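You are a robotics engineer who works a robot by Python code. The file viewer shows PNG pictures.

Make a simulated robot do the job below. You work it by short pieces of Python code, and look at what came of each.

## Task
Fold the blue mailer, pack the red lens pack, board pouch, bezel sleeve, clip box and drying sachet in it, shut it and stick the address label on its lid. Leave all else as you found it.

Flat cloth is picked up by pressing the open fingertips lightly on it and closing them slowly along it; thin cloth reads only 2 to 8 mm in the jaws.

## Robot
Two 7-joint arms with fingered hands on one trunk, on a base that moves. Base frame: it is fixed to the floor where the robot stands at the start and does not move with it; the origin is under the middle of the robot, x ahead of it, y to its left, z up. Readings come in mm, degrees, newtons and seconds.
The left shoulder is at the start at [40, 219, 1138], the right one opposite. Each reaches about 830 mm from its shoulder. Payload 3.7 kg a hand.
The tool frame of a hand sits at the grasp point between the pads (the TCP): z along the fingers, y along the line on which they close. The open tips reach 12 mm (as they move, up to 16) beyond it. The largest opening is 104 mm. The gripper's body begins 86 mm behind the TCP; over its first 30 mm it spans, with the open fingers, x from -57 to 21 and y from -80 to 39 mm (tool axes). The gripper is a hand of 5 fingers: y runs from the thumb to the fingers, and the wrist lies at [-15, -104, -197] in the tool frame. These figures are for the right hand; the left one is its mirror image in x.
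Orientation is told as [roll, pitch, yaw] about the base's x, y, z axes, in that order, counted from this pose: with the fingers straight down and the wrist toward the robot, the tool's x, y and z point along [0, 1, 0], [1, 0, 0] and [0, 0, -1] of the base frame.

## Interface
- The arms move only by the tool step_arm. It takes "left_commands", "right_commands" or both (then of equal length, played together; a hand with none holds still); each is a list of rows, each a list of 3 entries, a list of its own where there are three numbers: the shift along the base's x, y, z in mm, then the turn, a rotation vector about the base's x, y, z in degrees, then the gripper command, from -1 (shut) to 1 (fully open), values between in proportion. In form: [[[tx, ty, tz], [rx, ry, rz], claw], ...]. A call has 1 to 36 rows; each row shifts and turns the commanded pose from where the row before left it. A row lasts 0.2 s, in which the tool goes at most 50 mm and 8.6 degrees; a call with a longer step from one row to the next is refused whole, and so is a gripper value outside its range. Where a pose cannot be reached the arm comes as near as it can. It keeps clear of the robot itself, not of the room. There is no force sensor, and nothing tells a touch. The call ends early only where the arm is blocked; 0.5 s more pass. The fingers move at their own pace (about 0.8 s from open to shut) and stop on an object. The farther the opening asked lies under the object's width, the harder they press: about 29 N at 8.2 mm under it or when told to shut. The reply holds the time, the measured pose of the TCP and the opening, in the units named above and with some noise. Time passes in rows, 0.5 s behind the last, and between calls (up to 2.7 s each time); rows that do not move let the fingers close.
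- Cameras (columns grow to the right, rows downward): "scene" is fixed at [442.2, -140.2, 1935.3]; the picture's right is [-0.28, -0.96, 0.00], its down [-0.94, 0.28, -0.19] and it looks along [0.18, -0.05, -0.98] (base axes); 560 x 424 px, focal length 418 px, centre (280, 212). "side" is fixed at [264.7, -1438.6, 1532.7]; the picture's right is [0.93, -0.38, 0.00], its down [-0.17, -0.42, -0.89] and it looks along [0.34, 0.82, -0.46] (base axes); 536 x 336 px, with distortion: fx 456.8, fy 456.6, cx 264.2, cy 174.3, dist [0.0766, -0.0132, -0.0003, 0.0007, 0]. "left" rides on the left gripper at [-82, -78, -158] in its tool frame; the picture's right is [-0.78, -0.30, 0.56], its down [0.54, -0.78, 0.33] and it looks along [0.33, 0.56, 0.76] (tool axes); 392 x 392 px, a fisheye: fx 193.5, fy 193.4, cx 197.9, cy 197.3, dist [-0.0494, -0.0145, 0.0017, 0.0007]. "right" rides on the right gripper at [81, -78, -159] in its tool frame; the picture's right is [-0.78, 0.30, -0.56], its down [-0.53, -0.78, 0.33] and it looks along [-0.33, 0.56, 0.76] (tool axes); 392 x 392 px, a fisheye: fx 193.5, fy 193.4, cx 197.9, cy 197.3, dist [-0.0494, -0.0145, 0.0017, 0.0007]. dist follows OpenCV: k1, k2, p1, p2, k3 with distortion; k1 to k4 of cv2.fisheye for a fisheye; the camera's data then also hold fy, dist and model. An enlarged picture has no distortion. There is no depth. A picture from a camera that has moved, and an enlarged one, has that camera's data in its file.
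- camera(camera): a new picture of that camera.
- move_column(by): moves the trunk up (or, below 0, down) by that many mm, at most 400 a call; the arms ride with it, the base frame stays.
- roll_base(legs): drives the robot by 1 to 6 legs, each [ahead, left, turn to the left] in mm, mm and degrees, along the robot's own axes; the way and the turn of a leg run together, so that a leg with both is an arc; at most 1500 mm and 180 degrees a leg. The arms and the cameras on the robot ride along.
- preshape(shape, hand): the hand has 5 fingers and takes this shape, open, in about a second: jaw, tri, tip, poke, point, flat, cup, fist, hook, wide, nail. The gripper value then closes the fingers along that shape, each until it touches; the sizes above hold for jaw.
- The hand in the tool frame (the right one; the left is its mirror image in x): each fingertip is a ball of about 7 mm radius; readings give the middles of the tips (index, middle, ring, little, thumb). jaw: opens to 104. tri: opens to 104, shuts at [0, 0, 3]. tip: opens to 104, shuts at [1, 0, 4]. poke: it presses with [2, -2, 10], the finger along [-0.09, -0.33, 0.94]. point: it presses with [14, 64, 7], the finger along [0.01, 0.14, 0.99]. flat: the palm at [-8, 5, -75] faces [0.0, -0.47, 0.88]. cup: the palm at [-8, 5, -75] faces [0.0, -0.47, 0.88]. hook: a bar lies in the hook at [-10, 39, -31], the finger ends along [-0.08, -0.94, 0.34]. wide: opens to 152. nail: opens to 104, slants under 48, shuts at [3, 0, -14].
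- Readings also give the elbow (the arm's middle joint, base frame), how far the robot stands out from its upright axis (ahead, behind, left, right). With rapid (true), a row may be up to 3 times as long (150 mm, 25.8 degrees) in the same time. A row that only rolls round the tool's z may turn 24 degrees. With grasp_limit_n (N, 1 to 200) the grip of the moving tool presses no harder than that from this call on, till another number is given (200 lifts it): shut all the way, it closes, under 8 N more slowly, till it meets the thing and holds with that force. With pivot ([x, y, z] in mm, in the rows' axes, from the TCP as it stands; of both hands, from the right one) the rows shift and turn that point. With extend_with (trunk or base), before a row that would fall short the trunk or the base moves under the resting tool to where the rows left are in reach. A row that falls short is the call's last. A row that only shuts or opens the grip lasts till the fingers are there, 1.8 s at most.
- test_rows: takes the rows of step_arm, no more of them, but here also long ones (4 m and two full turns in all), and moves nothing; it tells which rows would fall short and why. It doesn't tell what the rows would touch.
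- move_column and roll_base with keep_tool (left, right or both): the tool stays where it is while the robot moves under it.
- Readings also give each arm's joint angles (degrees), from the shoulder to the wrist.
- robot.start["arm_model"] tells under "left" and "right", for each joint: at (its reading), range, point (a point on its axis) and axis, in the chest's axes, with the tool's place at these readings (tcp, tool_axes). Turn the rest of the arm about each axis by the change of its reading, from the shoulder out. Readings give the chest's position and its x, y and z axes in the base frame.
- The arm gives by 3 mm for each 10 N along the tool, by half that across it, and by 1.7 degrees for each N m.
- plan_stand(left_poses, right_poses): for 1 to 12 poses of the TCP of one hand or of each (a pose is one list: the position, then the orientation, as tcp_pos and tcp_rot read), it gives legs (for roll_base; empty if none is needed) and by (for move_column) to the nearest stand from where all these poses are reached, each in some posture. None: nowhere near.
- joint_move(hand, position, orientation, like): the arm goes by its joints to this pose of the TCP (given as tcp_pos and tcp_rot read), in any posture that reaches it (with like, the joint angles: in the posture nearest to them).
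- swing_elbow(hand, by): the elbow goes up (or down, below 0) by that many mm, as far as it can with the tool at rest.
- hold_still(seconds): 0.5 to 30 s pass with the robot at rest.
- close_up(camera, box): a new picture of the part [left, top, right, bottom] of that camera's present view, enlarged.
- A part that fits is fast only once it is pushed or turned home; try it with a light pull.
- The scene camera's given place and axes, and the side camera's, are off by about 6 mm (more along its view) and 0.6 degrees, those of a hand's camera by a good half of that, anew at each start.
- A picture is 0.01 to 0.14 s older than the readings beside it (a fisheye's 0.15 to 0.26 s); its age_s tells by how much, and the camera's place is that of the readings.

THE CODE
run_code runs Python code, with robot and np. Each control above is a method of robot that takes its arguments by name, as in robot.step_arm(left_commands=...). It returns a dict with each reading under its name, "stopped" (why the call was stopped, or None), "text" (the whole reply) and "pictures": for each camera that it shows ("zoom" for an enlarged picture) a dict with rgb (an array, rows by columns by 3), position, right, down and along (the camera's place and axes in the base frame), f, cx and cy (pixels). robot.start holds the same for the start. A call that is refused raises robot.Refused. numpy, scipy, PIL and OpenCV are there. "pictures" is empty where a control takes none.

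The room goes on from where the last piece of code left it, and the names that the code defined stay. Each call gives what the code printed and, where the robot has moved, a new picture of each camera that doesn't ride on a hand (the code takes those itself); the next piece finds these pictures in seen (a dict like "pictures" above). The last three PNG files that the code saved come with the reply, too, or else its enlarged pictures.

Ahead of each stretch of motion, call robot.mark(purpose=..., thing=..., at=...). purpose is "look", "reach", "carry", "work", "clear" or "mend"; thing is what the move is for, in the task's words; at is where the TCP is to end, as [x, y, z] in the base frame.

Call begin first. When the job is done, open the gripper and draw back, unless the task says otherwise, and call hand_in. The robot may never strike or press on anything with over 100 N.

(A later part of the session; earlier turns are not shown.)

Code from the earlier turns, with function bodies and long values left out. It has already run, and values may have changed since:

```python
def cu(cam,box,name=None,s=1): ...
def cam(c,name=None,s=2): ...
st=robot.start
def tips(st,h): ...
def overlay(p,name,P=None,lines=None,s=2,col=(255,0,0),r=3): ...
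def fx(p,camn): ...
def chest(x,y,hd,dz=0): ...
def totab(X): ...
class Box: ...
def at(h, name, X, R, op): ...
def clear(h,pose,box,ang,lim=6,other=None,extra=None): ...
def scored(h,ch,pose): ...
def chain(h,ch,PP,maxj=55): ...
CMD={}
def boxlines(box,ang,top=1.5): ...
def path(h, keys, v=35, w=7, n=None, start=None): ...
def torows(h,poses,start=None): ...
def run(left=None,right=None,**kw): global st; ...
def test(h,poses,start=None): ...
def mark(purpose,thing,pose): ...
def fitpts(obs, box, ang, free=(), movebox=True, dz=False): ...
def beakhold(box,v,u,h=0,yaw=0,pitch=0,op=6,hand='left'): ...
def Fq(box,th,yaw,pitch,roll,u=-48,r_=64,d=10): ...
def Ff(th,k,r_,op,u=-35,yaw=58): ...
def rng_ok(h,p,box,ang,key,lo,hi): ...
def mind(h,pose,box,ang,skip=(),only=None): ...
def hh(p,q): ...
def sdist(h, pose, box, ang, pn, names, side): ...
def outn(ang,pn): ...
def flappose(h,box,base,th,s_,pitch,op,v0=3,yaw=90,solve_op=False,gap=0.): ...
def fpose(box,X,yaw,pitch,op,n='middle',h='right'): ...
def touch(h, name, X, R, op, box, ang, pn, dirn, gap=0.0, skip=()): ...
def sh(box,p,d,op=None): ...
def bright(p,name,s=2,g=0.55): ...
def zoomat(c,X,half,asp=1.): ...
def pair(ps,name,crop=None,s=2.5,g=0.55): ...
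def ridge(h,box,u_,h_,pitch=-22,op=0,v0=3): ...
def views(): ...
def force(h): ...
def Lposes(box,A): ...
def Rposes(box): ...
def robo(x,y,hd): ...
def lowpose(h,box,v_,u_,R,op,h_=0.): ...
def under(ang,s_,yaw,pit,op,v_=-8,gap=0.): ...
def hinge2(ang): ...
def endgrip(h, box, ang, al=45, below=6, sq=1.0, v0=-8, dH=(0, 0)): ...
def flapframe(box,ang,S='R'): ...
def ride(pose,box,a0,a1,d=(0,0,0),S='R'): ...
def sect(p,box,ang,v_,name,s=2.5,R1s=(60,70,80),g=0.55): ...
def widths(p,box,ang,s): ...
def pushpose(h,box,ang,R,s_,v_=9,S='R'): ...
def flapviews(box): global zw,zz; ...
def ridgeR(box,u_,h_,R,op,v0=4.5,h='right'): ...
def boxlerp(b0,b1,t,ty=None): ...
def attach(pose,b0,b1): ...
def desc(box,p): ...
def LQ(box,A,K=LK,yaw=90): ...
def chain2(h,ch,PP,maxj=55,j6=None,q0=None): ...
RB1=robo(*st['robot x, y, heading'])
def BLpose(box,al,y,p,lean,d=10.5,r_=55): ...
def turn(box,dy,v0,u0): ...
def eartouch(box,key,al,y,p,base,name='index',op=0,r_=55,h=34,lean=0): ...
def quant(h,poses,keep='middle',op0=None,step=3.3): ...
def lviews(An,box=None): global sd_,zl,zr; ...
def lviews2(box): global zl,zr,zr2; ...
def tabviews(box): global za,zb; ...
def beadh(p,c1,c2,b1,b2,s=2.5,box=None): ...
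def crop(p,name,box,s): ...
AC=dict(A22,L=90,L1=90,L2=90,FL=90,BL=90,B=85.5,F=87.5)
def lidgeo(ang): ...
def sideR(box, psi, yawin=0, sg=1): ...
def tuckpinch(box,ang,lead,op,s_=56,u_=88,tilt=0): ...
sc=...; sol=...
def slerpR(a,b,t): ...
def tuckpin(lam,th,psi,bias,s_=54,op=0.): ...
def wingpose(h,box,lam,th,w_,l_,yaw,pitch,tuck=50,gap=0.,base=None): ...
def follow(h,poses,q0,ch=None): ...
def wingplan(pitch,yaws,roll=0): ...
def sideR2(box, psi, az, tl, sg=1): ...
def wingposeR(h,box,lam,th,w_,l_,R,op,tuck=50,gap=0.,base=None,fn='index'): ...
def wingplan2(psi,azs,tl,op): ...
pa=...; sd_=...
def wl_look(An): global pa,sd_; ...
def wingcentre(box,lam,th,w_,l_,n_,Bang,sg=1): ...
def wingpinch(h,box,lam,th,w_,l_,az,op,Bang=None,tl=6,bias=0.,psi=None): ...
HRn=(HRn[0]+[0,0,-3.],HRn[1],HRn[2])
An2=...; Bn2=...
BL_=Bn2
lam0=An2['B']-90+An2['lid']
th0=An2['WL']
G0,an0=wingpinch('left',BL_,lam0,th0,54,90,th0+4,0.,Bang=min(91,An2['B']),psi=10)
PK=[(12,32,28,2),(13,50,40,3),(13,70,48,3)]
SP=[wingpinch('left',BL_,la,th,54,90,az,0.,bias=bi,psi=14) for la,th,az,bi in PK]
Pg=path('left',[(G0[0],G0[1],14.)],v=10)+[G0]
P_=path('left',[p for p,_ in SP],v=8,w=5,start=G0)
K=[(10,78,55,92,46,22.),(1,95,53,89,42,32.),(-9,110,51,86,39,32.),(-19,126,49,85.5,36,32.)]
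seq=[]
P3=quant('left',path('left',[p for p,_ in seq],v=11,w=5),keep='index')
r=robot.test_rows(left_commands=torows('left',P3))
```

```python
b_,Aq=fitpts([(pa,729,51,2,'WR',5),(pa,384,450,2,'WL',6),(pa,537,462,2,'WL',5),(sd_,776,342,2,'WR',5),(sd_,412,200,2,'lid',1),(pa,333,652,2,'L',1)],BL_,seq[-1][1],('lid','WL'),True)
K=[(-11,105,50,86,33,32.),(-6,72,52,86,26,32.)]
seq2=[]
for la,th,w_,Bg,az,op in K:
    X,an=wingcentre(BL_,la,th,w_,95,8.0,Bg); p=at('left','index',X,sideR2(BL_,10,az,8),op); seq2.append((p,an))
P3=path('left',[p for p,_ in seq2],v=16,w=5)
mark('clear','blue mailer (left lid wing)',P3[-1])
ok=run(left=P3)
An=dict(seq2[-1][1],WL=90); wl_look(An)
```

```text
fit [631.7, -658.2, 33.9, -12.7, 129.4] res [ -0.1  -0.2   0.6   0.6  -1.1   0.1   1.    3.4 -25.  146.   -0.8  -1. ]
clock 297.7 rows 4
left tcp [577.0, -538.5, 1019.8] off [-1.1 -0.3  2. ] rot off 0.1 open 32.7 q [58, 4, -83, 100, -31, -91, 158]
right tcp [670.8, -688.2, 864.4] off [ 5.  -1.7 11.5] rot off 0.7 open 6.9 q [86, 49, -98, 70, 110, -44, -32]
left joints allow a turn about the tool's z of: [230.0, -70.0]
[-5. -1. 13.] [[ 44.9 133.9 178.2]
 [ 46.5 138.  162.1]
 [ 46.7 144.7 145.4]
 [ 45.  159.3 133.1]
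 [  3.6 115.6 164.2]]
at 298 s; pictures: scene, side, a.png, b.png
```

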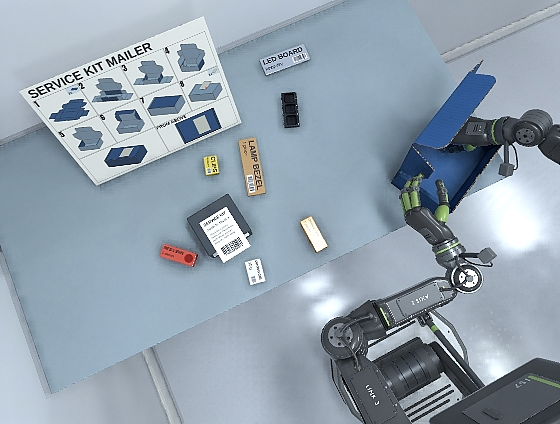

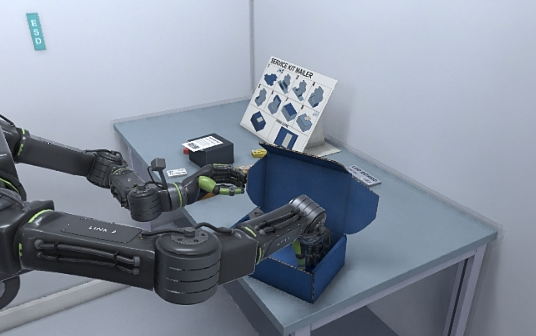

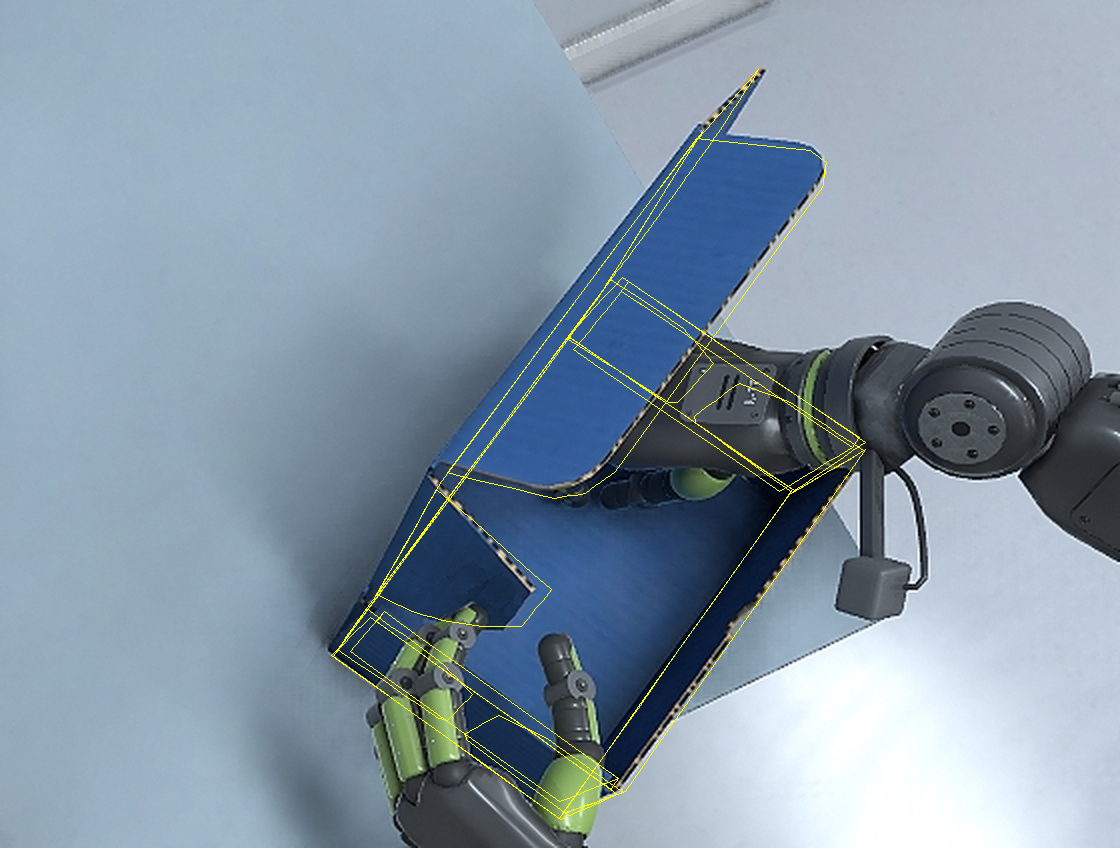

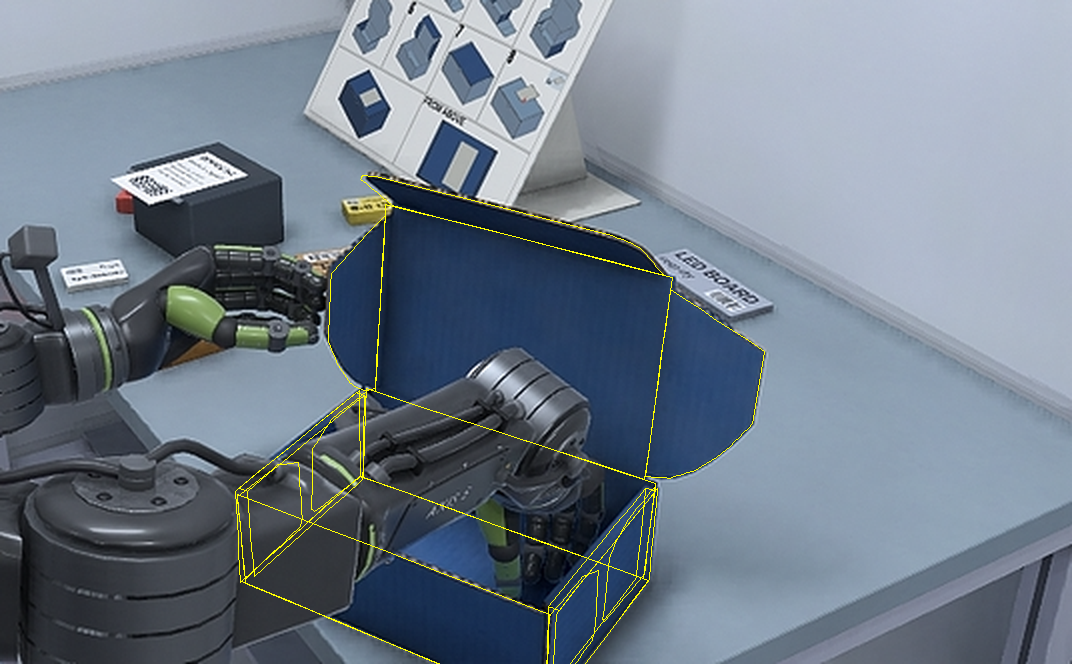

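```python
pz=fx(cu('scene',[385,120,465,200]),'scene')
Bq,Aq=fitpts([(pa,763,70,2,'WR',5),(pa,431,477,2,'WL',6),(pa,533,591,2,'WL',5),(pa,700,126,2,'lid',3),(pa,431,468,2,'lid',2),(sd_,767,353,2,'WR',5),(sd_,331,266,2,'WL',5),(pa,330,650,2,'L',1),(pa,622,790,2,'F',2),(sd_,549,613,2,'F',3)],BL_,An,('B','lid','WL','WR'),True)
overlay(pz,'a.png',lines=boxlines(Bq,Aq,0),s=2)
zr=fx(cam('right'),'right'); overlay(zr,'b.png',lines=boxlines(Bq,Aq,0),s=2.5)
zl=zoomat('left',Bq.w(60,112,110),50); overlay(zl,'c.png',lines=boxlines(Bq,Aq,0),s=2)
```

```text
fit [633.9, -657.5, 34.6, 84.8, -1.8, 84.1, 4.8] res [ 0.4 -1.  -1.4  0.4  0.2 -0.3 -0.3 -1.6  0.5  1.  -0.2  0.1 -0.8  0.4  0.2 -0.1 -0.6 -0.4 -0.6  1.3]
at 298 s; pictures: a.png, b.png, c.png
```

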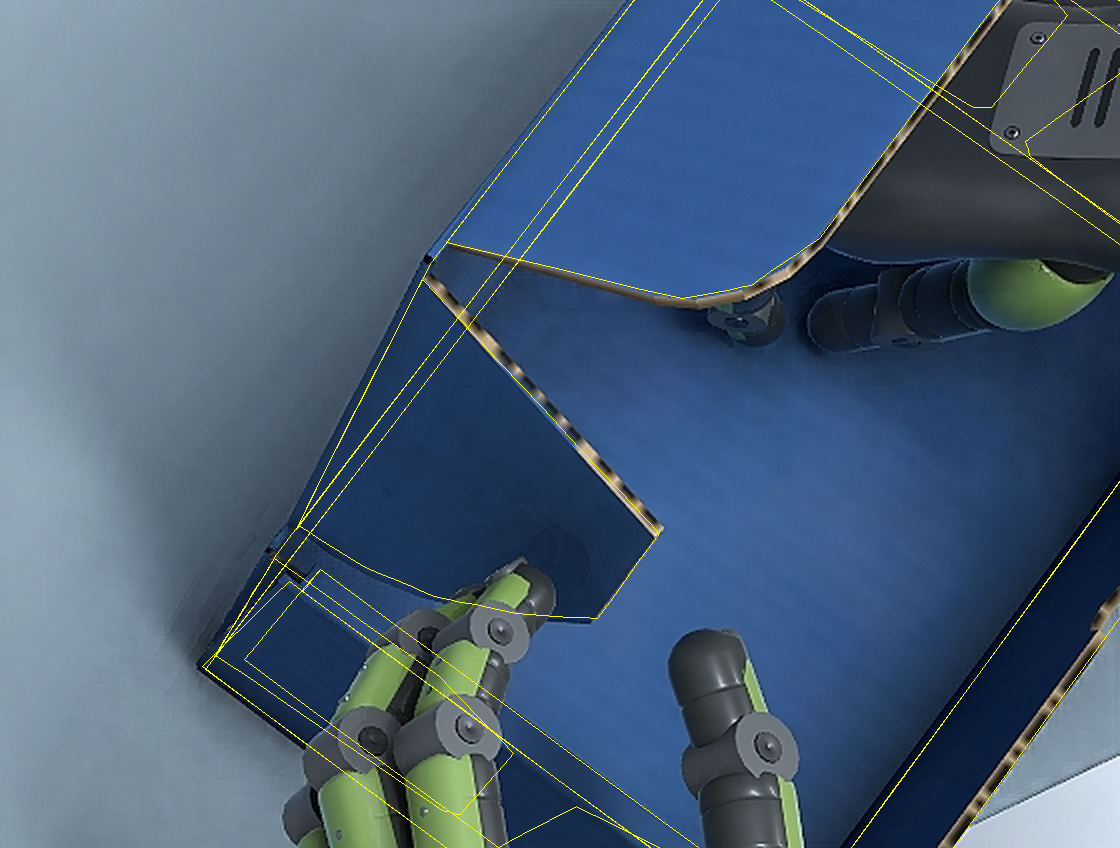

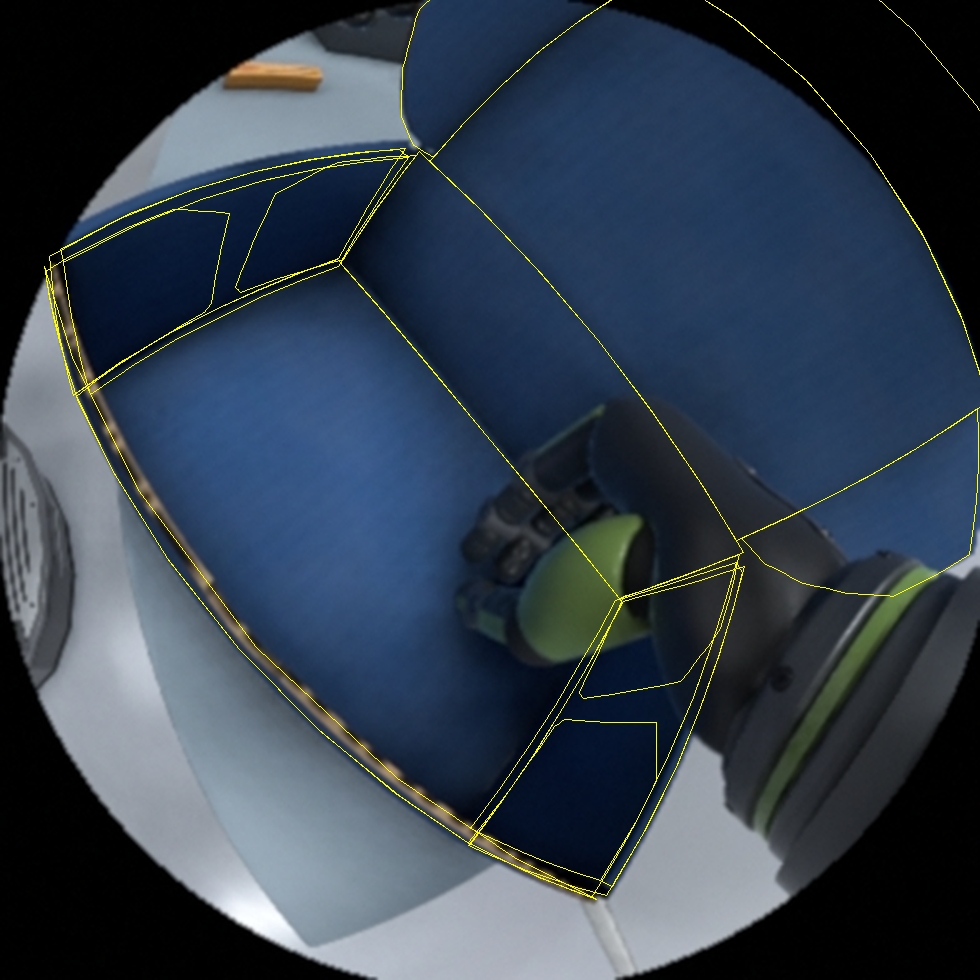

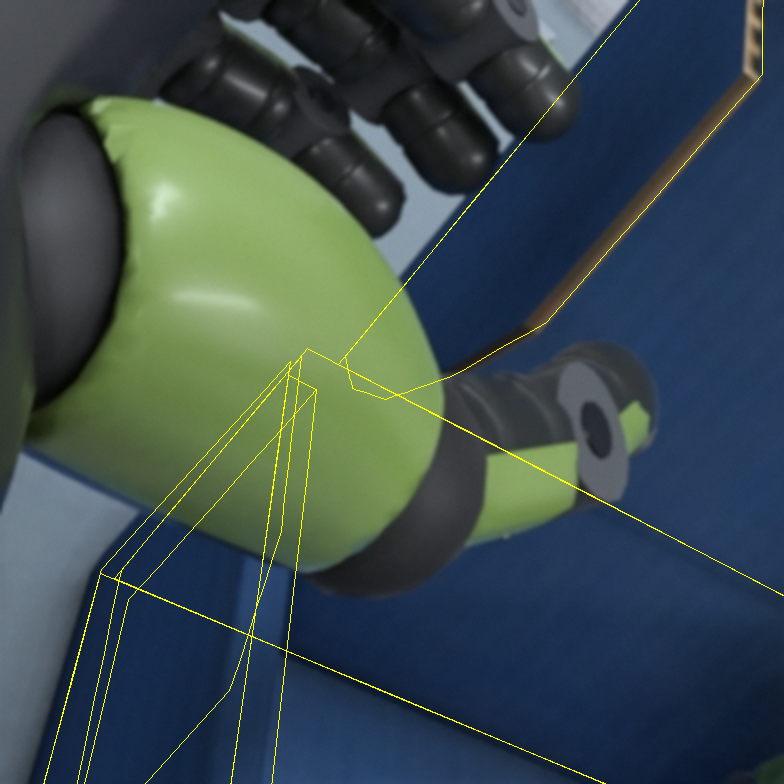

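```python
BL_=Bq; AC['WR']=4.
K=[(-7,95,53,86,32,32.),(-13,113,51,85,35,32.),(-19,126,49,85,36,32.),(-23,135.5,47.5,85,37,32.)]
seq=[]
for la,th,w_,Bg,az,op in K:
    X,an=wingcentre(BL_,la,th,w_,95,7.0,Bg); p=at('left','index',X,sideR2(BL_,6,az,6),op); seq.append((p,an))
P3=path('left',[p for p,_ in seq],v=13,w=5)
r=robot.test_rows(left_commands=torows('left',P3)); print(r['text'][:160],clear('left',seq[-1][0],BL_,seq[-1][1],lim=10,other=HRn))
if r['text'].startswith('every'):
    mark('work','blue mailer (left lid wing)',P3[-1])
    ok=run(left=P3)
    wl_look(dict(seq[-1][1],WL=139))
```

```text
every row is in reach
left fingertips at the last pose, as now bent (base frame): [[658.0, -542.0, 1031.0], [657.0, -540.0, 1015.0], [652.0, -536.0, 998.0], [64 ['WL:middle -5']
clock 299.6 rows 7
left tcp [646.9, -560.3, 1023.6] off [-0.2  1.1  1.5] rot off 0.2 open 33.8 q [62, -11, -80, 74, -29, -90, 166]
right tcp [671.1, -687.1, 865.9] off [ 5.3 -0.6 13. ] rot off 0.9 open 7.0 q [85, 49, -98, 70, 110, -44, -32]
left joints allow a turn about the tool's z of: [230.0, -30.0]
[ 4.  5. 10.] [[ 85.8  83.2 182. ]
 [ 86.1  84.9 163.3]
 [ 84.   90.1 147.9]
 [ 80.4 103.9 134.2]
 [ 48.9  55.4 169.7]]
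at 300 s; pictures: scene, side, a.png, b.png
```

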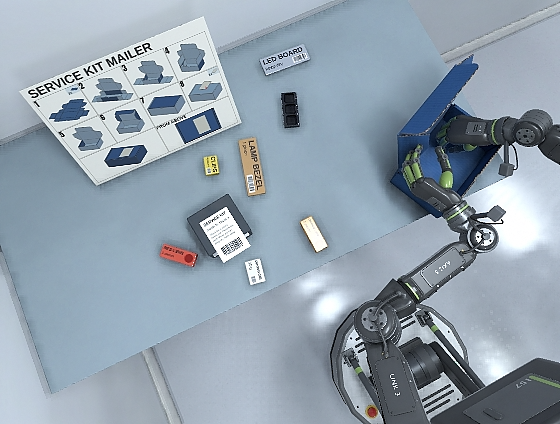

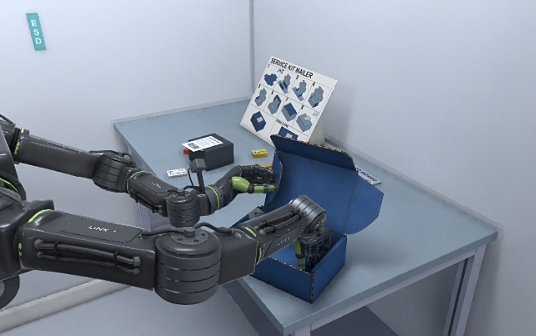

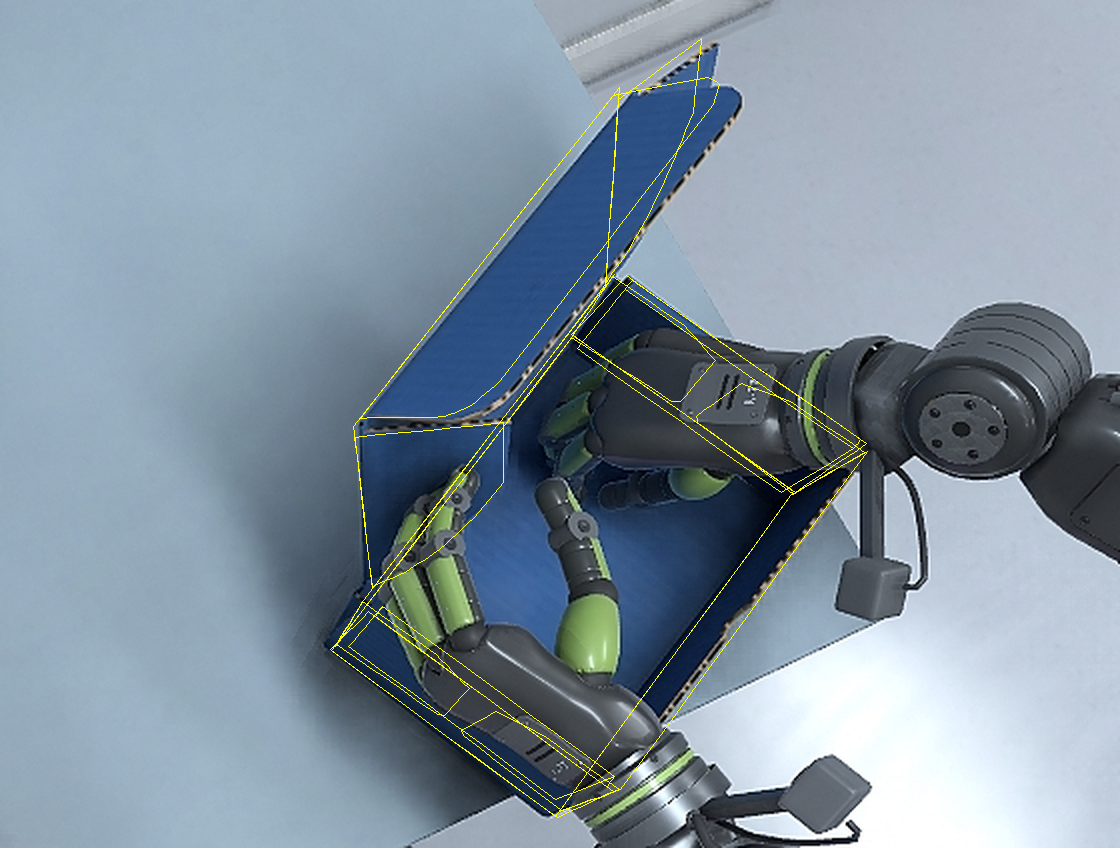

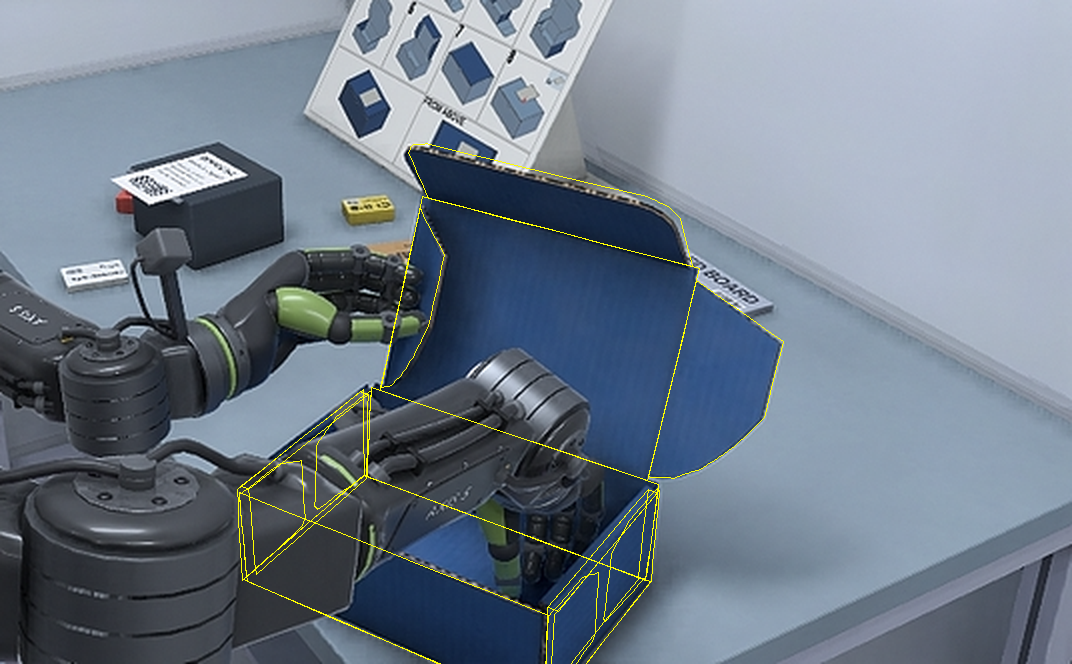

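```python
AC.update(WL=94,tuck=55,B=85,lid=-2)
def Rw(yaw,pitch=0,roll=0): return Box([0,0,0],0).R(yaw,pitch,roll)
ZT0=848.
PICK={'red':(np.array([605.1,77.5,ZT0+13]),Rw(-34.3),55.),'board':(np.array([1054.4,-345.2-8,ZT0+11]),Rw(5),72.),'bezel':(np.array([780.1-8,-167.9,ZT0+11]),Rw(-96.4),68.),
      'clips':(np.array([812.2,-65.1-5,ZT0+12]),Rw(-8),70.),'gel':(np.array([500.,-97.9,ZT0+11]),Rw(-92),58.)}
def thumbtuck(h,box,lam,th,pitch,op,u_=-40,s_=48,Bang=86,n_=9.,yaw=0):
    an=dict(AC,B=Bang,lid=lam+90-Bang,tuck=th,WR=94); H,Cc,dl,nl,dt,nt,_,_=lidgeo(an)
    return at(h,'thumb',box.w(Cc+s_*dt+n_*nt+[0,u_,0]),box.R(yaw,pitch),op),an
def tasks(box):
    L={};R={}
    L['hold']=[beakhold(box,5,20,-10,-24,0)]
    L['place']=[(box.w(-45,10,130),box.R(0,0),50.),(box.w(0,-10,11),box.R(0,0),50.)]
    L['close']=[thumbtuck('left',box,la,th,pt,56.)[0] for la,th,pt in [(-5,55,-5),(20,95,-12),(62,104,-42),(88,90,-50)]]
    L['label']=[(box.w(-45,-20,100),box.R(-15,-62),0.)]
    R['wing']=[wingpinch('right',box,la,th,54,90,az,0.,psi=10)[0] for la,th,az in [(-5,4,8),(12,32,28),(13,70,46),(-9,110,39),(-23,136,37)]]
    R['back']=[at('right','index',box.w(92,-75,35),box.R(98,-44),0.)]
    return L,R
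LABP=(np.array([568.,-67.,924.5]),Rw(0,-62),30.)
import itertools
res=[]; cache={}
for x,y,hd,dz in itertools.product((230,280,330),(-620,-560,-500),(-28,-16,-4),(-60,0,60)):
    if totab(np.array([x,y,0]))[0]>-195: continue
    ch=chest(x,y,hd,dz); m={k:(lambda s:s.max() if len(s) else -99)(scored('left',ch,p)[2]) for k,p in list(PICK.items())+[('lab',LABP)]}
    if min(m.values())>5: cache[(x,y,hd,dz)]=m
for k,m in sorted(cache.items(),key=lambda kv:-min(kv[1].values()))[:12]: print(k,{a:round(b) for a,b in m.items()})
```

```text
(230, -560, -28, -60) {'red': 31, 'board': 41, 'bezel': 35, 'clips': 43, 'gel': 28, 'lab': 29}
(280, -620, -16, -60) {'red': 35, 'board': 46, 'bezel': 30, 'clips': 46, 'gel': 28, 'lab': 35}
(280, -620, -16, 0) {'red': 33, 'board': 43, 'bezel': 27, 'clips': 48, 'gel': 35, 'lab': 32}
(230, -560, -28, 0) {'red': 31, 'board': 38, 'bezel': 40, 'clips': 39, 'gel': 33, 'lab': 27}
(280, -560, -16, -60) {'red': 28, 'board': 48, 'bezel': 37, 'clips': 44, 'gel': 33, 'lab': 26}
(230, -560, -28, 60) {'red': 33, 'board': 29, 'bezel': 37, 'clips': 45, 'gel': 40, 'lab': 25}
(280, -560, -16, 0) {'red': 34, 'board': 45, 'bezel': 33, 'clips': 46, 'gel': 38, 'lab': 24}
(280, -560, -28, -60) {'red': 24, 'board': 54, 'bezel': 37, 'clips': 44, 'gel': 26, 'lab': 23}
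(280, -560, -28, 0) {'red': 25, 'board': 60, 'bezel': 42, 'clips': 38, 'gel': 32, 'lab': 23}
(280, -560, -28, 60) {'red': 27, 'board': 57, 'bezel': 47, 'clips': 41, 'gel': 40, 'lab': 22}
(280, -560, -16, 60) {'red': 43, 'board': 38, 'bezel': 40, 'clips': 51, 'gel': 33, 'lab': 22}
(280, -620, -16, 60) {'red': 22, 'board': 35, 'bezel': 33, 'clips': 53, 'gel': 35, 'lab': 30}
at 300 s; pictures: none, as the robot has not moved
```

```python
res=[]
stands=[k for k,m in cache.items() if min(m.values())>18 and k[3]<=60]
for bx,by,yw in [(700,-640,8),(705,-630,-2),(715,-620,-12),(740,-600,-2),(740,-590,-12),(680,-650,15)]:
    box=Box([bx,by,850.9],yw); L,R=tasks(box)
    for k in stands:
        ch=chest(*k); m={}
        for nm,pp in R.items(): m['R'+nm]=chain('right',ch,pp,65)[0]
        if min(m.values())<5: continue
        for nm,pp in L.items(): m['L'+nm]=chain('left',ch,pp,65)[0]
        res.append((min(min(m.values()),min(cache[k].values())),(bx,by,yw),k,m))
res.sort(key=lambda r:-r[0])
for s,b,k,m in res[:16]: print(round(s),b,k,{a:round(c) for a,c in m.items()})
for bx,by,yw in [(700,-640,8),(705,-630,-2),(715,-620,-12)]:
    box=Box([bx,by,850.9],yw); print([totab(box.w(v,u,0))[:2].round().tolist() for v in (-77,77) for u in (-122,122)])
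```

```text
-98 (715, -620, -12) (280, -560, -16, 60) {'Rwing': 14, 'Rback': 17, 'Lhold': 26, 'Lplace': 11, 'Lclose': -98, 'Llabel': 16}
-98 (715, -620, -12) (280, -620, -16, 60) {'Rwing': 16, 'Rback': 31, 'Lhold': 20, 'Lplace': 3, 'Lclose': -98, 'Llabel': 11}
-98 (715, -620, -12) (280, -560, -16, 0) {'Rwing': 6, 'Rback': 38, 'Lhold': 21, 'Lplace': 12, 'Lclose': -98, 'Llabel': 6}
-98 (740, -590, -12) (280, -560, -16, 0) {'Rwing': 11, 'Rback': 25, 'Lhold': 23, 'Lplace': 11, 'Lclose': -98, 'Llabel': 5}
-99 (715, -620, -12) (280, -620, -28, -60) {'Rwing': 10, 'Rback': 18, 'Lhold': 3, 'Lplace': -99, 'Lclose': -99, 'Llabel': -99}
-99 (715, -620, -12) (280, -620, -16, 0) {'Rwing': 8, 'Rback': 40, 'Lhold': 15, 'Lplace': 3, 'Lclose': -99, 'Llabel': 0}
-99 (740, -590, -12) (280, -620, -16, -60) {'Rwing': 9, 'Rback': 35, 'Lhold': 16, 'Lplace': 8, 'Lclose': -99, 'Llabel': -99}
-99 (740, -590, -12) (280, -620, -16, 0) {'Rwing': 14, 'Rback': 31, 'Lhold': 18, 'Lplace': 5, 'Lclose': -99, 'Llabel': 1}
-99 (740, -590, -12) (280, -560, -16, -60) {'Rwing': 5, 'Rback': 38, 'Lhold': 21, 'Lplace': 14, 'Lclose': -99, 'Llabel': -99}
[[93.0, 46.0], [94.0, 290.0], [247.0, 45.0], [248.0, 289.0]]
[[79.0, 70.0], [122.0, 310.0], [231.0, 43.0], [274.0, 283.0]]
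[[74.0, 97.0], [158.0, 326.0], [218.0, 44.0], [302.0, 273.0]]
at 300 s; pictures: none, as the robot has not moved
```

```python
def tasks(box):
    L={};R={}
    L['hold']=[beakhold(box,5,20,-10,-24,0)]
    L['place']=[(box.w(-45,10,130),box.R(0,0),50.),(box.w(0,-10,11),box.R(0,0),50.)]
    L['close']=[thumbtuck('left',box,la,th,pt,56.,u_=-20,yaw=-8)[0] for la,th,pt in [(-5,55,-10),(8,78,-12),(22,95,-18),(42,103,-30),(62,104,-42),(75,98,-46),(88,90,-50)]]
    L['label']=[(box.w(-45,-20,100),box.R(-20,-60),0.)]
    R['wing']=[wingpinch('right',box,la,th,54,90,az,0.,psi=10)[0] for la,th,az in [(-5,4,8),(12,32,28),(13,70,46),(-9,110,39),(-23,136,37)]]
    R['back']=[at('right','index',box.w(92,-75,35),box.R(98,-44),0.)]
    return L,R
res=[]
stands=[(230,-560,-28,0),(230,-560,-28,60),(280,-620,-16,0),(280,-620,-16,60),(280,-560,-16,0),(280,-560,-16,60),(250,-590,-18,0),(250,-590,-18,50),(270,-600,-10,0),(270,-600,-10,50)]
for k in stands:
    if k not in cache: ch=chest(*k); cache[k]={n:(lambda s:s.max() if len(s) else -99)(scored('left',ch,p)[2]) for n,p in list(PICK.items())+[('lab',LABP)]}
for bx,by,yw in itertools.product((760,800,840),(-640,-590),(-18,-8,2)):
    box=Box([bx,by,850.9],yw); L,R=tasks(box)
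    if min(totab(box.w(v,-122,0))[1] for v in (-77,77))<10: continue
    for k in stands:
        ch=chest(*k); m={}
        for nm,pp in R.items(): m['R'+nm]=chain('right',ch,pp,65)[0]
        if min(m.values())<5: continue
        for nm,pp in L.items(): m['L'+nm]=chain('left',ch,pp,65)[0]
        m['pick']=min(cache[k].values())
        res.append((min(m.values()),(bx,by,yw),k,m))
res.sort(key=lambda r:-r[0])
for s,b,k,m in res[:16]: print(round(s),b,k,{a:round(c) for a,c in m.items()})
```

```text
5 (800, -590, -18) (270, -600, -10, 0) {'Rwing': 20, 'Rback': 15, 'Lhold': 42, 'Lplace': 25, 'Lclose': 5, 'Llabel': 15, 'pick': 18}
4 (760, -640, -18) (270, -600, -10, 0) {'Rwing': 10, 'Rback': 42, 'Lhold': 37, 'Lplace': 22, 'Lclose': 4, 'Llabel': 12, 'pick': 18}
4 (760, -640, -18) (280, -560, -16, 0) {'Rwing': 11, 'Rback': 23, 'Lhold': 33, 'Lplace': 21, 'Lclose': 4, 'Llabel': 10, 'pick': 24}
2 (760, -640, -18) (280, -620, -16, 60) {'Rwing': 21, 'Rback': 8, 'Lhold': 32, 'Lplace': 12, 'Lclose': 2, 'Llabel': 15, 'pick': 22}
-99 (760, -640, -18) (280, -620, -16, 0) {'Rwing': 14, 'Rback': 36, 'Lhold': 27, 'Lplace': 13, 'Lclose': -99, 'Llabel': 5, 'pick': 27}
-99 (760, -640, -18) (270, -600, -10, 50) {'Rwing': 16, 'Rback': 28, 'Lhold': 40, 'Lplace': 22, 'Lclose': 8, 'Llabel': 19, 'pick': -99}
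-99 (760, -590, -18) (280, -620, -16, 0) {'Rwing': 15, 'Rback': 35, 'Lhold': 24, 'Lplace': 8, 'Lclose': -99, 'Llabel': 3, 'pick': 27}
-99 (760, -590, -18) (280, -620, -16, 60) {'Rwing': 22, 'Rback': 24, 'Lhold': 29, 'Lplace': 8, 'Lclose': -99, 'Llabel': 13, 'pick': 22}
-99 (760, -590, -18) (280, -560, -16, 0) {'Rwing': 13, 'Rback': 35, 'Lhold': 28, 'Lplace': 14, 'Lclose': -99, 'Llabel': 6, 'pick': 24}
-99 (760, -590, -18) (270, -600, -10, 0) {'Rwing': 12, 'Rback': 46, 'Lhold': 33, 'Lplace': 17, 'Lclose': -99, 'Llabel': 9, 'pick': 18}
-99 (760, -590, -18) (270, -600, -10, 50) {'Rwing': 18, 'Rback': 36, 'Lhold': 36, 'Lplace': 16, 'Lclose': 3, 'Llabel': 16, 'pick': -99}
at 300 s; pictures: none, as the robot has not moved
```

```python
res=[]
stands=[(x,y,hd,dz) for x,y,hd in [(230,-560,-28),(280,-620,-16),(280,-560,-16),(260,-580,-16),(260,-540,-18),(280,-590,-10),(290,-540,-8),(240,-520,-22)] for dz in (0,40)]
for k in stands:
    if k not in cache: ch=chest(*k); cache[k]={n:(lambda s:s.max() if len(s) else -99)(scored('left',ch,p)[2]) for n,p in list(PICK.items())+[('lab',LABP)]}
for bx,by,yw in itertools.product((740,775,810),(-630,-590),(-22,-14,-6)):
    box=Box([bx,by,850.9],yw); L,R=tasks(box)
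    if min(totab(box.w(v,-122,0))[1] for v in (-77,77))<10: continue
    for k in stands:
        ch=chest(*k); m={'pick':min(v for n,v in cache[k].items() if n!='lab')}
        if m['pick']<15: continue
        m['Rwing']=chain('right',ch,R['wing'],65)[0]
        for nm in ('hold','place'): m['L'+nm]=chain('left',ch,L[nm],65)[0]
        res.append((min(m.values()),(bx,by,yw),k,m))
res.sort(key=lambda r:-r[0])
for s,b,k,m in res[:10]: print(round(s),b,k,{a:round(c) for a,c in m.items()},round(totab(np.array([k[0],k[1],0]))[0]))
for s,b,k,m in [r for r in res if r[2][3]==0][:5]: print(round(s),b,k,{a:round(c) for a,c in m.items()},round(totab(np.array([k[0],k[1],0]))[0]))
box=Box([775,-620,850.9],-14); L,R=tasks(box); res2=[]
for x,y,hd,dz in itertools.product((130,180,230),(-560,-500,-440),(-20,-8,4),(0,40)):
    ch=chest(x,y,hd,dz); m={'back':chain('right',ch,R['back'],65)[0]}
    if m['back']<8: continue
    m['close']=chain('left',ch,L['close'],65)[0]; m['label']=chain('left',ch,L['label'],65)[0]; m['lab']=chain('left',ch,[LABP],65)[0]
    res2.append((min(m.values()),(x,y,hd,dz),m))
res2.sort(key=lambda r:-r[0])
for s,k,m in res2[:6]: print(round(s),k,{a:round(c) for a,c in m.items()})
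```

```text
32 (810, -630, -6) (260, -540, -18, 0) {'pick': 32, 'Rwing': 33, 'Lhold': 45, 'Lplace': 35} -251
32 (810, -630, -14) (240, -520, -22, 0) {'pick': 32, 'Rwing': 36, 'Lhold': 50, 'Lplace': 36} -268
32 (810, -630, -6) (260, -540, -18, 40) {'pick': 32, 'Rwing': 37, 'Lhold': 48, 'Lplace': 34} -251
32 (810, -590, -6) (240, -520, -22, 0) {'pick': 32, 'Rwing': 34, 'Lhold': 43, 'Lplace': 32} -268
32 (810, -630, -14) (260, -540, -18, 40) {'pick': 32, 'Rwing': 32, 'Lhold': 49, 'Lplace': 33} -251
32 (810, -630, -22) (240, -520, -22, 0) {'pick': 32, 'Rwing': 32, 'Lhold': 52, 'Lplace': 36} -268
32 (775, -630, -6) (240, -520, -22, 0) {'pick': 32, 'Rwing': 34, 'Lhold': 40, 'Lplace': 32} -268
31 (810, -590, -14) (240, -520, -22, 0) {'pick': 32, 'Rwing': 31, 'Lhold': 45, 'Lplace': 31} -268
31 (810, -630, -6) (240, -520, -22, 0) {'pick': 32, 'Rwing': 31, 'Lhold': 48, 'Lplace': 34} -268
30 (810, -590, -22) (240, -520, -22, 0) {'pick': 32, 'Rwing': 30, 'Lhold': 48, 'Lplace': 31} -268
32 (810, -630, -6) (260, -540, -18, 0) {'pick': 32, 'Rwing': 33, 'Lhold': 45, 'Lplace': 35} -251
32 (810, -630, -14) (240, -520, -22, 0) {'pick': 32, 'Rwing': 36, 'Lhold': 50, 'Lplace': 36} -268
32 (810, -590, -6) (240, -520, -22, 0) {'pick': 32, 'Rwing': 34, 'Lhold': 43, 'Lplace': 32} -268
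32 (810, -630, -22) (240, -520, -22, 0) {'pick': 32, 'Rwing': 32, 'Lhold': 52, 'Lplace': 36} -268
32 (775, -630, -6) (240, -520, -22, 0) {'pick': 32, 'Rwing': 34, 'Lhold': 40, 'Lplace': 32} -268
14 (230, -560, 4, 0) {'back': 17, 'close': 14, 'label': 32, 'lab': 30}
at 300 s; pictures: none, as the robot has not moved
```

```python
res=[]
for bx,by,yw in itertools.product((775,800,825),(-640,-610),(-16,-8,0,8)):
    box=Box([bx,by,850.9],yw); L,R=tasks(box)
    if min(totab(box.w(v,-122,0))[1] for v in (-77,77))<10: continue
    Rc=[thumbtuck('right',box,la,th,pt,56.,u_=35,yaw=8)[0] for la,th,pt in [(-5,55,-10),(8,78,-12),(22,95,-18),(42,103,-30),(62,104,-42),(75,98,-46),(88,90,-50)]]
    Lb=[at('left','index',box.w(92,75,35),box.R(-98,-44),0.)]
    for k in [(240,-520,-22,0),(260,-540,-18,0),(230,-560,-28,0),(260,-500,-16,0)]:
        ch=chest(*k)
        if k not in cache: cache[k]={n:(lambda s:s.max() if len(s) else -99)(scored('left',ch,p)[2]) for n,p in list(PICK.items())+[('lab',LABP)]}
        m={'pick':min(cache[k].values()),'Rwing':chain('right',ch,R['wing'],65)[0],'Rclose':chain('right',ch,Rc,65)[0],'Lback':chain('left',ch,Lb,65)[0]}
        for nm in ('hold','place','label'): m['L'+nm]=chain('left',ch,L[nm],65)[0]
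        res.append((min(m.values()),(bx,by,yw),k,m))
res.sort(key=lambda r:-r[0])
for s,b,k,m in res[:12]: print(round(s),b,k,{a:round(c) for a,c in m.items()})
```

```text
20 (775, -640, 0) (260, -540, -18, 0) {'pick': 23, 'Rwing': 31, 'Rclose': 20, 'Lback': 40, 'Lhold': 38, 'Lplace': 32, 'Llabel': 21}
16 (775, -610, 0) (260, -540, -18, 0) {'pick': 23, 'Rwing': 30, 'Rclose': 16, 'Lback': 40, 'Lhold': 34, 'Lplace': 27, 'Llabel': 17}
16 (800, -640, 0) (260, -540, -18, 0) {'pick': 23, 'Rwing': 33, 'Rclose': 16, 'Lback': 22, 'Lhold': 43, 'Lplace': 33, 'Llabel': 24}
16 (775, -610, 8) (260, -540, -18, 0) {'pick': 23, 'Rwing': 30, 'Rclose': 17, 'Lback': 42, 'Lhold': 34, 'Lplace': 30, 'Llabel': 16}
15 (775, -640, 0) (260, -500, -16, 0) {'pick': 15, 'Rwing': 31, 'Rclose': 16, 'Lback': 36, 'Lhold': 46, 'Lplace': 33, 'Llabel': 24}
15 (775, -610, 0) (260, -500, -16, 0) {'pick': 15, 'Rwing': 29, 'Rclose': 18, 'Lback': 37, 'Lhold': 41, 'Lplace': 35, 'Llabel': 24}
15 (775, -610, 8) (260, -500, -16, 0) {'pick': 15, 'Rwing': 23, 'Rclose': 17, 'Lback': 41, 'Lhold': 41, 'Lplace': 31, 'Llabel': 15}
14 (775, -640, 8) (260, -540, -18, 0) {'pick': 23, 'Rwing': 18, 'Rclose': 19, 'Lback': 41, 'Lhold': 38, 'Lplace': 30, 'Llabel': 14}
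13 (775, -640, 0) (240, -520, -22, 0) {'pick': 22, 'Rwing': 24, 'Rclose': 13, 'Lback': 37, 'Lhold': 41, 'Lplace': 31, 'Llabel': 22}
11 (800, -610, 0) (260, -540, -18, 0) {'pick': 23, 'Rwing': 33, 'Rclose': 11, 'Lback': 21, 'Lhold': 40, 'Lplace': 32, 'Llabel': 20}
9 (775, -610, 0) (240, -520, -22, 0) {'pick': 22, 'Rwing': 34, 'Rclose': 9, 'Lback': 37, 'Lhold': 37, 'Lplace': 30, 'Llabel': 19}
-99 (775, -640, -16) (240, -520, -22, 0) {'pick': 22, 'Rwing': 27, 'Rclose': 11, 'Lback': -99, 'Lhold': 44, 'Lplace': 31, 'Llabel': 18}
at 300 s; pictures: none, as the robot has not moved
```

```python
BL_,_=fitpts([(pa,716,45,2,'WR',5),(pa,361,431,2,'WL',6),(pa,510,421,2,'WL',5),(sd_,781,341,2,'WR',5),(pa,327,645,2,'L',1),(sd_,546,611,2,'F',3)],BL_,dict(seq[-1][1],WL=139),('lid','WL'),True)
S1=(260,-540,-18); ch1=chest(*S1)
X,an=wingcentre(BL_,-12,108,50,95,8.0,85); k1=at('left','index',X,sideR2(BL_,8,33,10),32.)
X,an=wingcentre(BL_,-6,80,58,92,9.0,85); k2=at('left','index',X,sideR2(BL_,8,32,20),28.)
hovL=(BL_.w(-28,45,128),BL_.R(-20,-8),6.)
k3=(BL_.w(-28,108,158),slerpR(k2[1],hovL[1],0.4),14.)
PL=path('left',[(k1,16),(k2,18),k3,hovL],v=28,w=8)
upR=(BL_.w(-8,-62,112),BL_.R(22,-3),6.); outR=(BL_.w(-40,-150,150),BL_.R(14,-10),20.)
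PRr=[CMD['right']]*3+path('right',[(upR,30),outR],n=len(PL)-3)
for p,q in zip(PL,PRr): print(BL_.l(p[0]).round(),clear('left',p,BL_,AC,lim=10,other=q),BL_.l(q[0]).round(),[c for c in clear('right',q,BL_,AC,lim=10) if 'table' not in c and 'frame' not in c])
print(robot.test_rows(left_commands=torows('left',PL),right_commands=torows('right',PRr))['text'][:400])
for t in (0,.25,.5,.75,1):
    x,y,hd=np.array(st['robot x, y, heading'])*(1-t)+np.array(S1)*t; c_=chest(x,y,hd)
    Q,EL,m=scored('left',c_,hovL); i=m.argmax()
    pr=attach(outR,RB1,robo(x,y,hd))
    print(t,round(m.max()),Q[i].round().astype(int).tolist(),pr[0].round(),clear('right',pr,BL_,AC,lim=30,other=hovL))
```

```text
fit [635.2, -655.8, 33.6, -15.2, 141.0] res [-0.3 -1.6  0.9  2.5 -0.9  0.3  0.8  1.9 -1.1 -0.2 -0.6  1.8]
[ 50.  81. 172.] ['WL:ring -9'] [  8. -42.   2.] ['base:thumb -9']
[ 39.  90. 172.] ['WL:ring -8'] [  8. -42.   2.] ['base:thumb -9']
[ 28. 103. 171.] ['WL:index -6'] [  8. -42.   2.] ['base:thumb -9']
[ 21. 120. 168.] [] [  7. -42.  23.] ['base:middleN 8']
[ 13. 126. 166.] [] [  5. -44.  42.] []
[  0. 125. 164.] [] [  3. -46.  60.] []
[-13. 120. 162.] [] [  1. -49.  76.] []
[-24. 113. 160.] [] [ -2. -53.  91.] []
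[-30. 105. 157.] [] [ -5. -58. 103.] []
[-34.  98. 154.] [] [ -9. -63. 114.] []
[-36.  89. 150.] [] [-13. -73. 124.] []
[-37.  80. 145.] [] [-19. -88. 132.] []
[-36.  70. 140.] [] [ -25. -106.  140.] []
[-33.  58. 134.] [] [ -32. -127.  146.] []
[-28.  45. 128.] [] [ -40. -150.  150.] []
every row is in reach
left fingertips at the last pose, as now bent (base frame): [[611.0, -636.0, 981.0], [605.0, -618.0, 980.0], [601.0, -603.0, 983.0], [599.0, -587.0, 996.0], [564.0, -640.0, 974.0]]
right fingertips at the last pose, as now bent (base frame): [[688.0, -791.0, 999.0], [701.0, -803.0, 999.0], [713.0, -813.0, 1003.0], [725.0, -824.0, 1015.0], [679.0, -811.0, 996.0]]
0 1 [92, -22, -87, 56, 46, -86, 82] [ 685. -803. 1001.] []
0.25 14 [92, -9, -87, 81, 47, -100, 96] [ 705. -887. 1001.] []
0.5 20 [111, -3, -105, 100, 69, -93, 120] [ 715. -966. 1001.] []
0.75 22 [121, -1, -110, 114, 80, -92, 136] [  717. -1038.  1001.] []
1 19 [130, -3, -111, 125, 91, -90, 151] [  711. -1102.  1001.] []
at 300 s; pictures: scene, side
```

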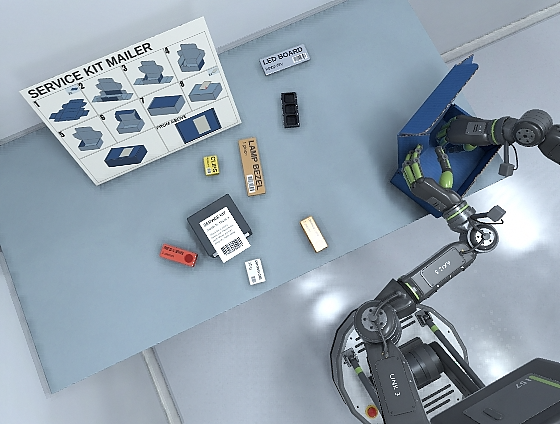

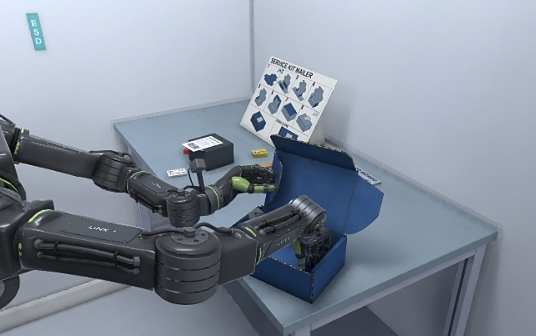

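```python
hovL=(BL_.w(-34,96,150),BL_.R(-32,-16,-12),6.)
k3=(BL_.w(-14,122,162),slerpR(k2[1],hovL[1],0.4),16.)
PL=path('left',[(k1,16),(k2,18),k3,hovL],v=28,w=8)
PRr=[CMD['right']]*3+path('right',[(upR,30),outR],n=len(PL)-3)
for p,q in zip(PL,PRr): print(BL_.l(p[0]).round(),clear('left',p,BL_,AC,lim=10,other=q),BL_.l(q[0]).round(),[c for c in clear('right',q,BL_,AC,lim=10) if 'table' not in c and 'frame' not in c])
print(robot.test_rows(left_commands=torows('left',PL),right_commands=torows('right',PRr))['text'][:200])
for t in (0,.25,.5,.75,1):
    x,y,hd=np.array(st['robot x, y, heading'])*(1-t)+np.array(S1)*t; c_=chest(x,y,hd)
    Q,EL,m=scored('left',c_,hovL); i=m.argmax(); print(t,round(m.max()),Q[i].round().astype(int).tolist(),EL[i].round())
BF=Box([775,-635,850.9],0)
seqp=[hovL,(BL_.w(-15,35,100),BL_.R(-14,-8),6.),(BL_.w(22,30,38),BL_.R(-10,-4),6.)]+[attach((BL_.w(33,30,38),BL_.R(-10,-4),6.),BL_,boxlerp(BL_,BF,t)) for t in (0,.33,.66,1)]+[beakhold(BF,5,20,-10,-24,0)]
sc,sol=chain('left',ch1,seqp,60); print(sc)
for p,(q,e,m) in zip(seqp,sol): print(p[0].round(),q.round().astype(int).tolist(),e.round(),round(m))
```

```text
[ 51.  80. 172.] ['WL:ring -9'] [  8. -42.   2.] ['base:thumb -9']
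[ 39.  90. 172.] ['WL:middle -9'] [  8. -42.   2.] ['base:thumb -9']
[ 29. 101. 171.] ['WL:index -8'] [  8. -42.   2.] ['base:thumb -9']
[ 22. 118. 168.] ['WL:index 9'] [  7. -42.  23.] ['base:middleN 8']
[ 15. 125. 166.] [] [  5. -44.  42.] []
[  6. 127. 165.] [] [  3. -46.  60.] []
[ -3. 127. 164.] [] [  1. -49.  76.] []
[-10. 125. 163.] [] [ -2. -53.  91.] []
[-15. 121. 162.] [] [ -5. -58. 103.] []
[-18. 117. 160.] [] [ -9. -63. 114.] []
[-21. 113. 158.] [] [-13. -73. 124.] []
[-25. 109. 157.] [] [-19. -88. 132.] []
[-28. 105. 154.] [] [ -25. -106.  140.] []
[-31. 101. 152.] [] [ -32. -127.  146.] []
[-34.  96. 150.] [] [ -40. -150.  150.] []
every row is in reach
left fingertips at the last pose, as now bent (base frame): [[576.0, -602.0, 1007.0], [575.0, -584.0, 1004.0], [575.0, -568.0, 1003.0], [575.0, -550.0, 1012.0], [531.0, -596.0, 9
0 24 [95, 1, -92, 93, 41, -74, 95] [ 339. -256. 1162.]
0.25 32 [105, 9, -100, 112, 46, -80, 112] [ 416. -256. 1213.]
0.5 16 [102, 15, -96, 128, 45, -97, 121] [ 507. -274. 1198.]
0.75 4 [103, 14, -95, 140, 52, -111, 136] [ 593. -329. 1207.]
Traceback (most recent call last):
  File "code219", line 9, in <module>
    Q,EL,m=scored('left',c_,hovL); i=m.argmax(); print(t,round(m.max()),Q[i].round().astype(int).tolist(),EL[i].round())
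                                     ~~~~~~~~^^
ValueError: attempt to get argmax of an empty sequence
at 300 s; pictures: scene, side
```

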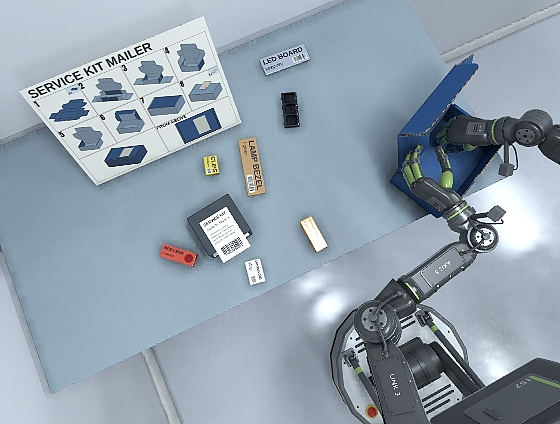

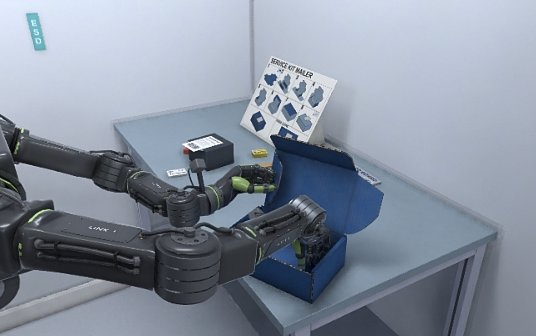

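```python
chs=[chest(*(np.array(st['robot x, y, heading'])*(1-t)+np.array(S1)*t)) for t in (0,.5,1)]
out=[]
for v_,u_,h_,yw,pt,ro in itertools.product((-30,-10),(45,62),(125,),(-40,-28,-16),(-14,-4,6),(-14,-4,6)):
    p=(BL_.w(v_,u_,h_),BL_.R(yw,pt,ro),6.)
    ms=[(lambda s:s.max() if len(s) else -99)(scored('left',c_,p)[2]) for c_ in chs]
    if min(ms)>8 and not clear('left',p,BL_,AC,lim=12): out.append((round(min(ms)),(v_,u_,h_,yw,pt,ro),np.round(ms)))
out.sort(key=lambda r:-r[0]); print(out[:8])
hovL=(BL_.w(*out[0][1][:3]),BL_.R(*out[0][1][3:]),6.)
BF=Box([775,-635,850.9],0)
seqp=[hovL,(BL_.w(0,35,90),BL_.R(-16,-4),6.),(BL_.w(22,30,38),BL_.R(-10,-4),6.)]+[attach((BL_.w(33,30,38),BL_.R(-10,-4),6.),BL_,boxlerp(BL_,BF,t)) for t in (0,.33,.66,1)]+[beakhold(BF,5,20,-10,-24,0)]
sc,sol=chain('left',ch1,seqp,60); print(sc)
for p,(q,e,m) in zip(seqp,sol): print(p[0].round(),q.round().astype(int).tolist(),e.round(),round(m))
```

```text
[(9, (-30, 45, 125, -40, -4, -4), array([11., 32.,  9.])), (9, (-30, 45, 125, -16, -14, -14), array([ 9., 23., 11.])), (9, (-30, 45, 125, -16, -4, -14), array([ 9., 27., 11.])), (9, (-30, 62, 125, -40, -14, 6), array([11., 25.,  9.])), (8, (-30, 45, 125, -28, -14, -4), array([ 8., 23., 12.])), (8, (-30, 62, 125, -28, -14, -4), array([12., 25.,  8.])), (8, (-10, 45, 125, -40, -14, 6), array([ 8., 25., 11.]))]
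8.704329491140264
[ 585. -635.  976.] [124, 10, -109, 135, 74, -85, 139] [ 630. -393. 1308.] 9
[ 616. -627.  941.] [114, 5, -110, 122, 81, -98, 150] [ 647. -431. 1260.] 17
[ 637. -619.  889.] [106, 5, -115, 118, 75, -98, 154] [ 662. -433. 1216.] 17
[ 646. -613.  889.] [107, 6, -116, 118, 74, -97, 153] [ 663. -425. 1219.] 18
[ 700. -609.  889.] [110, 13, -122, 117, 65, -86, 137] [ 667. -385. 1233.] 25
[ 754. -606.  889.] [112, 19, -127, 113, 59, -72, 123] [ 667. -352. 1242.] 20
[ 808. -605.  889.] [114, 22, -132, 105, 56, -56, 107] [ 665. -330. 1245.] 15
[ 780. -615.  855.] [111, 23, -134, 107, 53, -46, 99] [ 670. -326. 1230.] 13
at 300 s; pictures: none, as the robot has not moved
```

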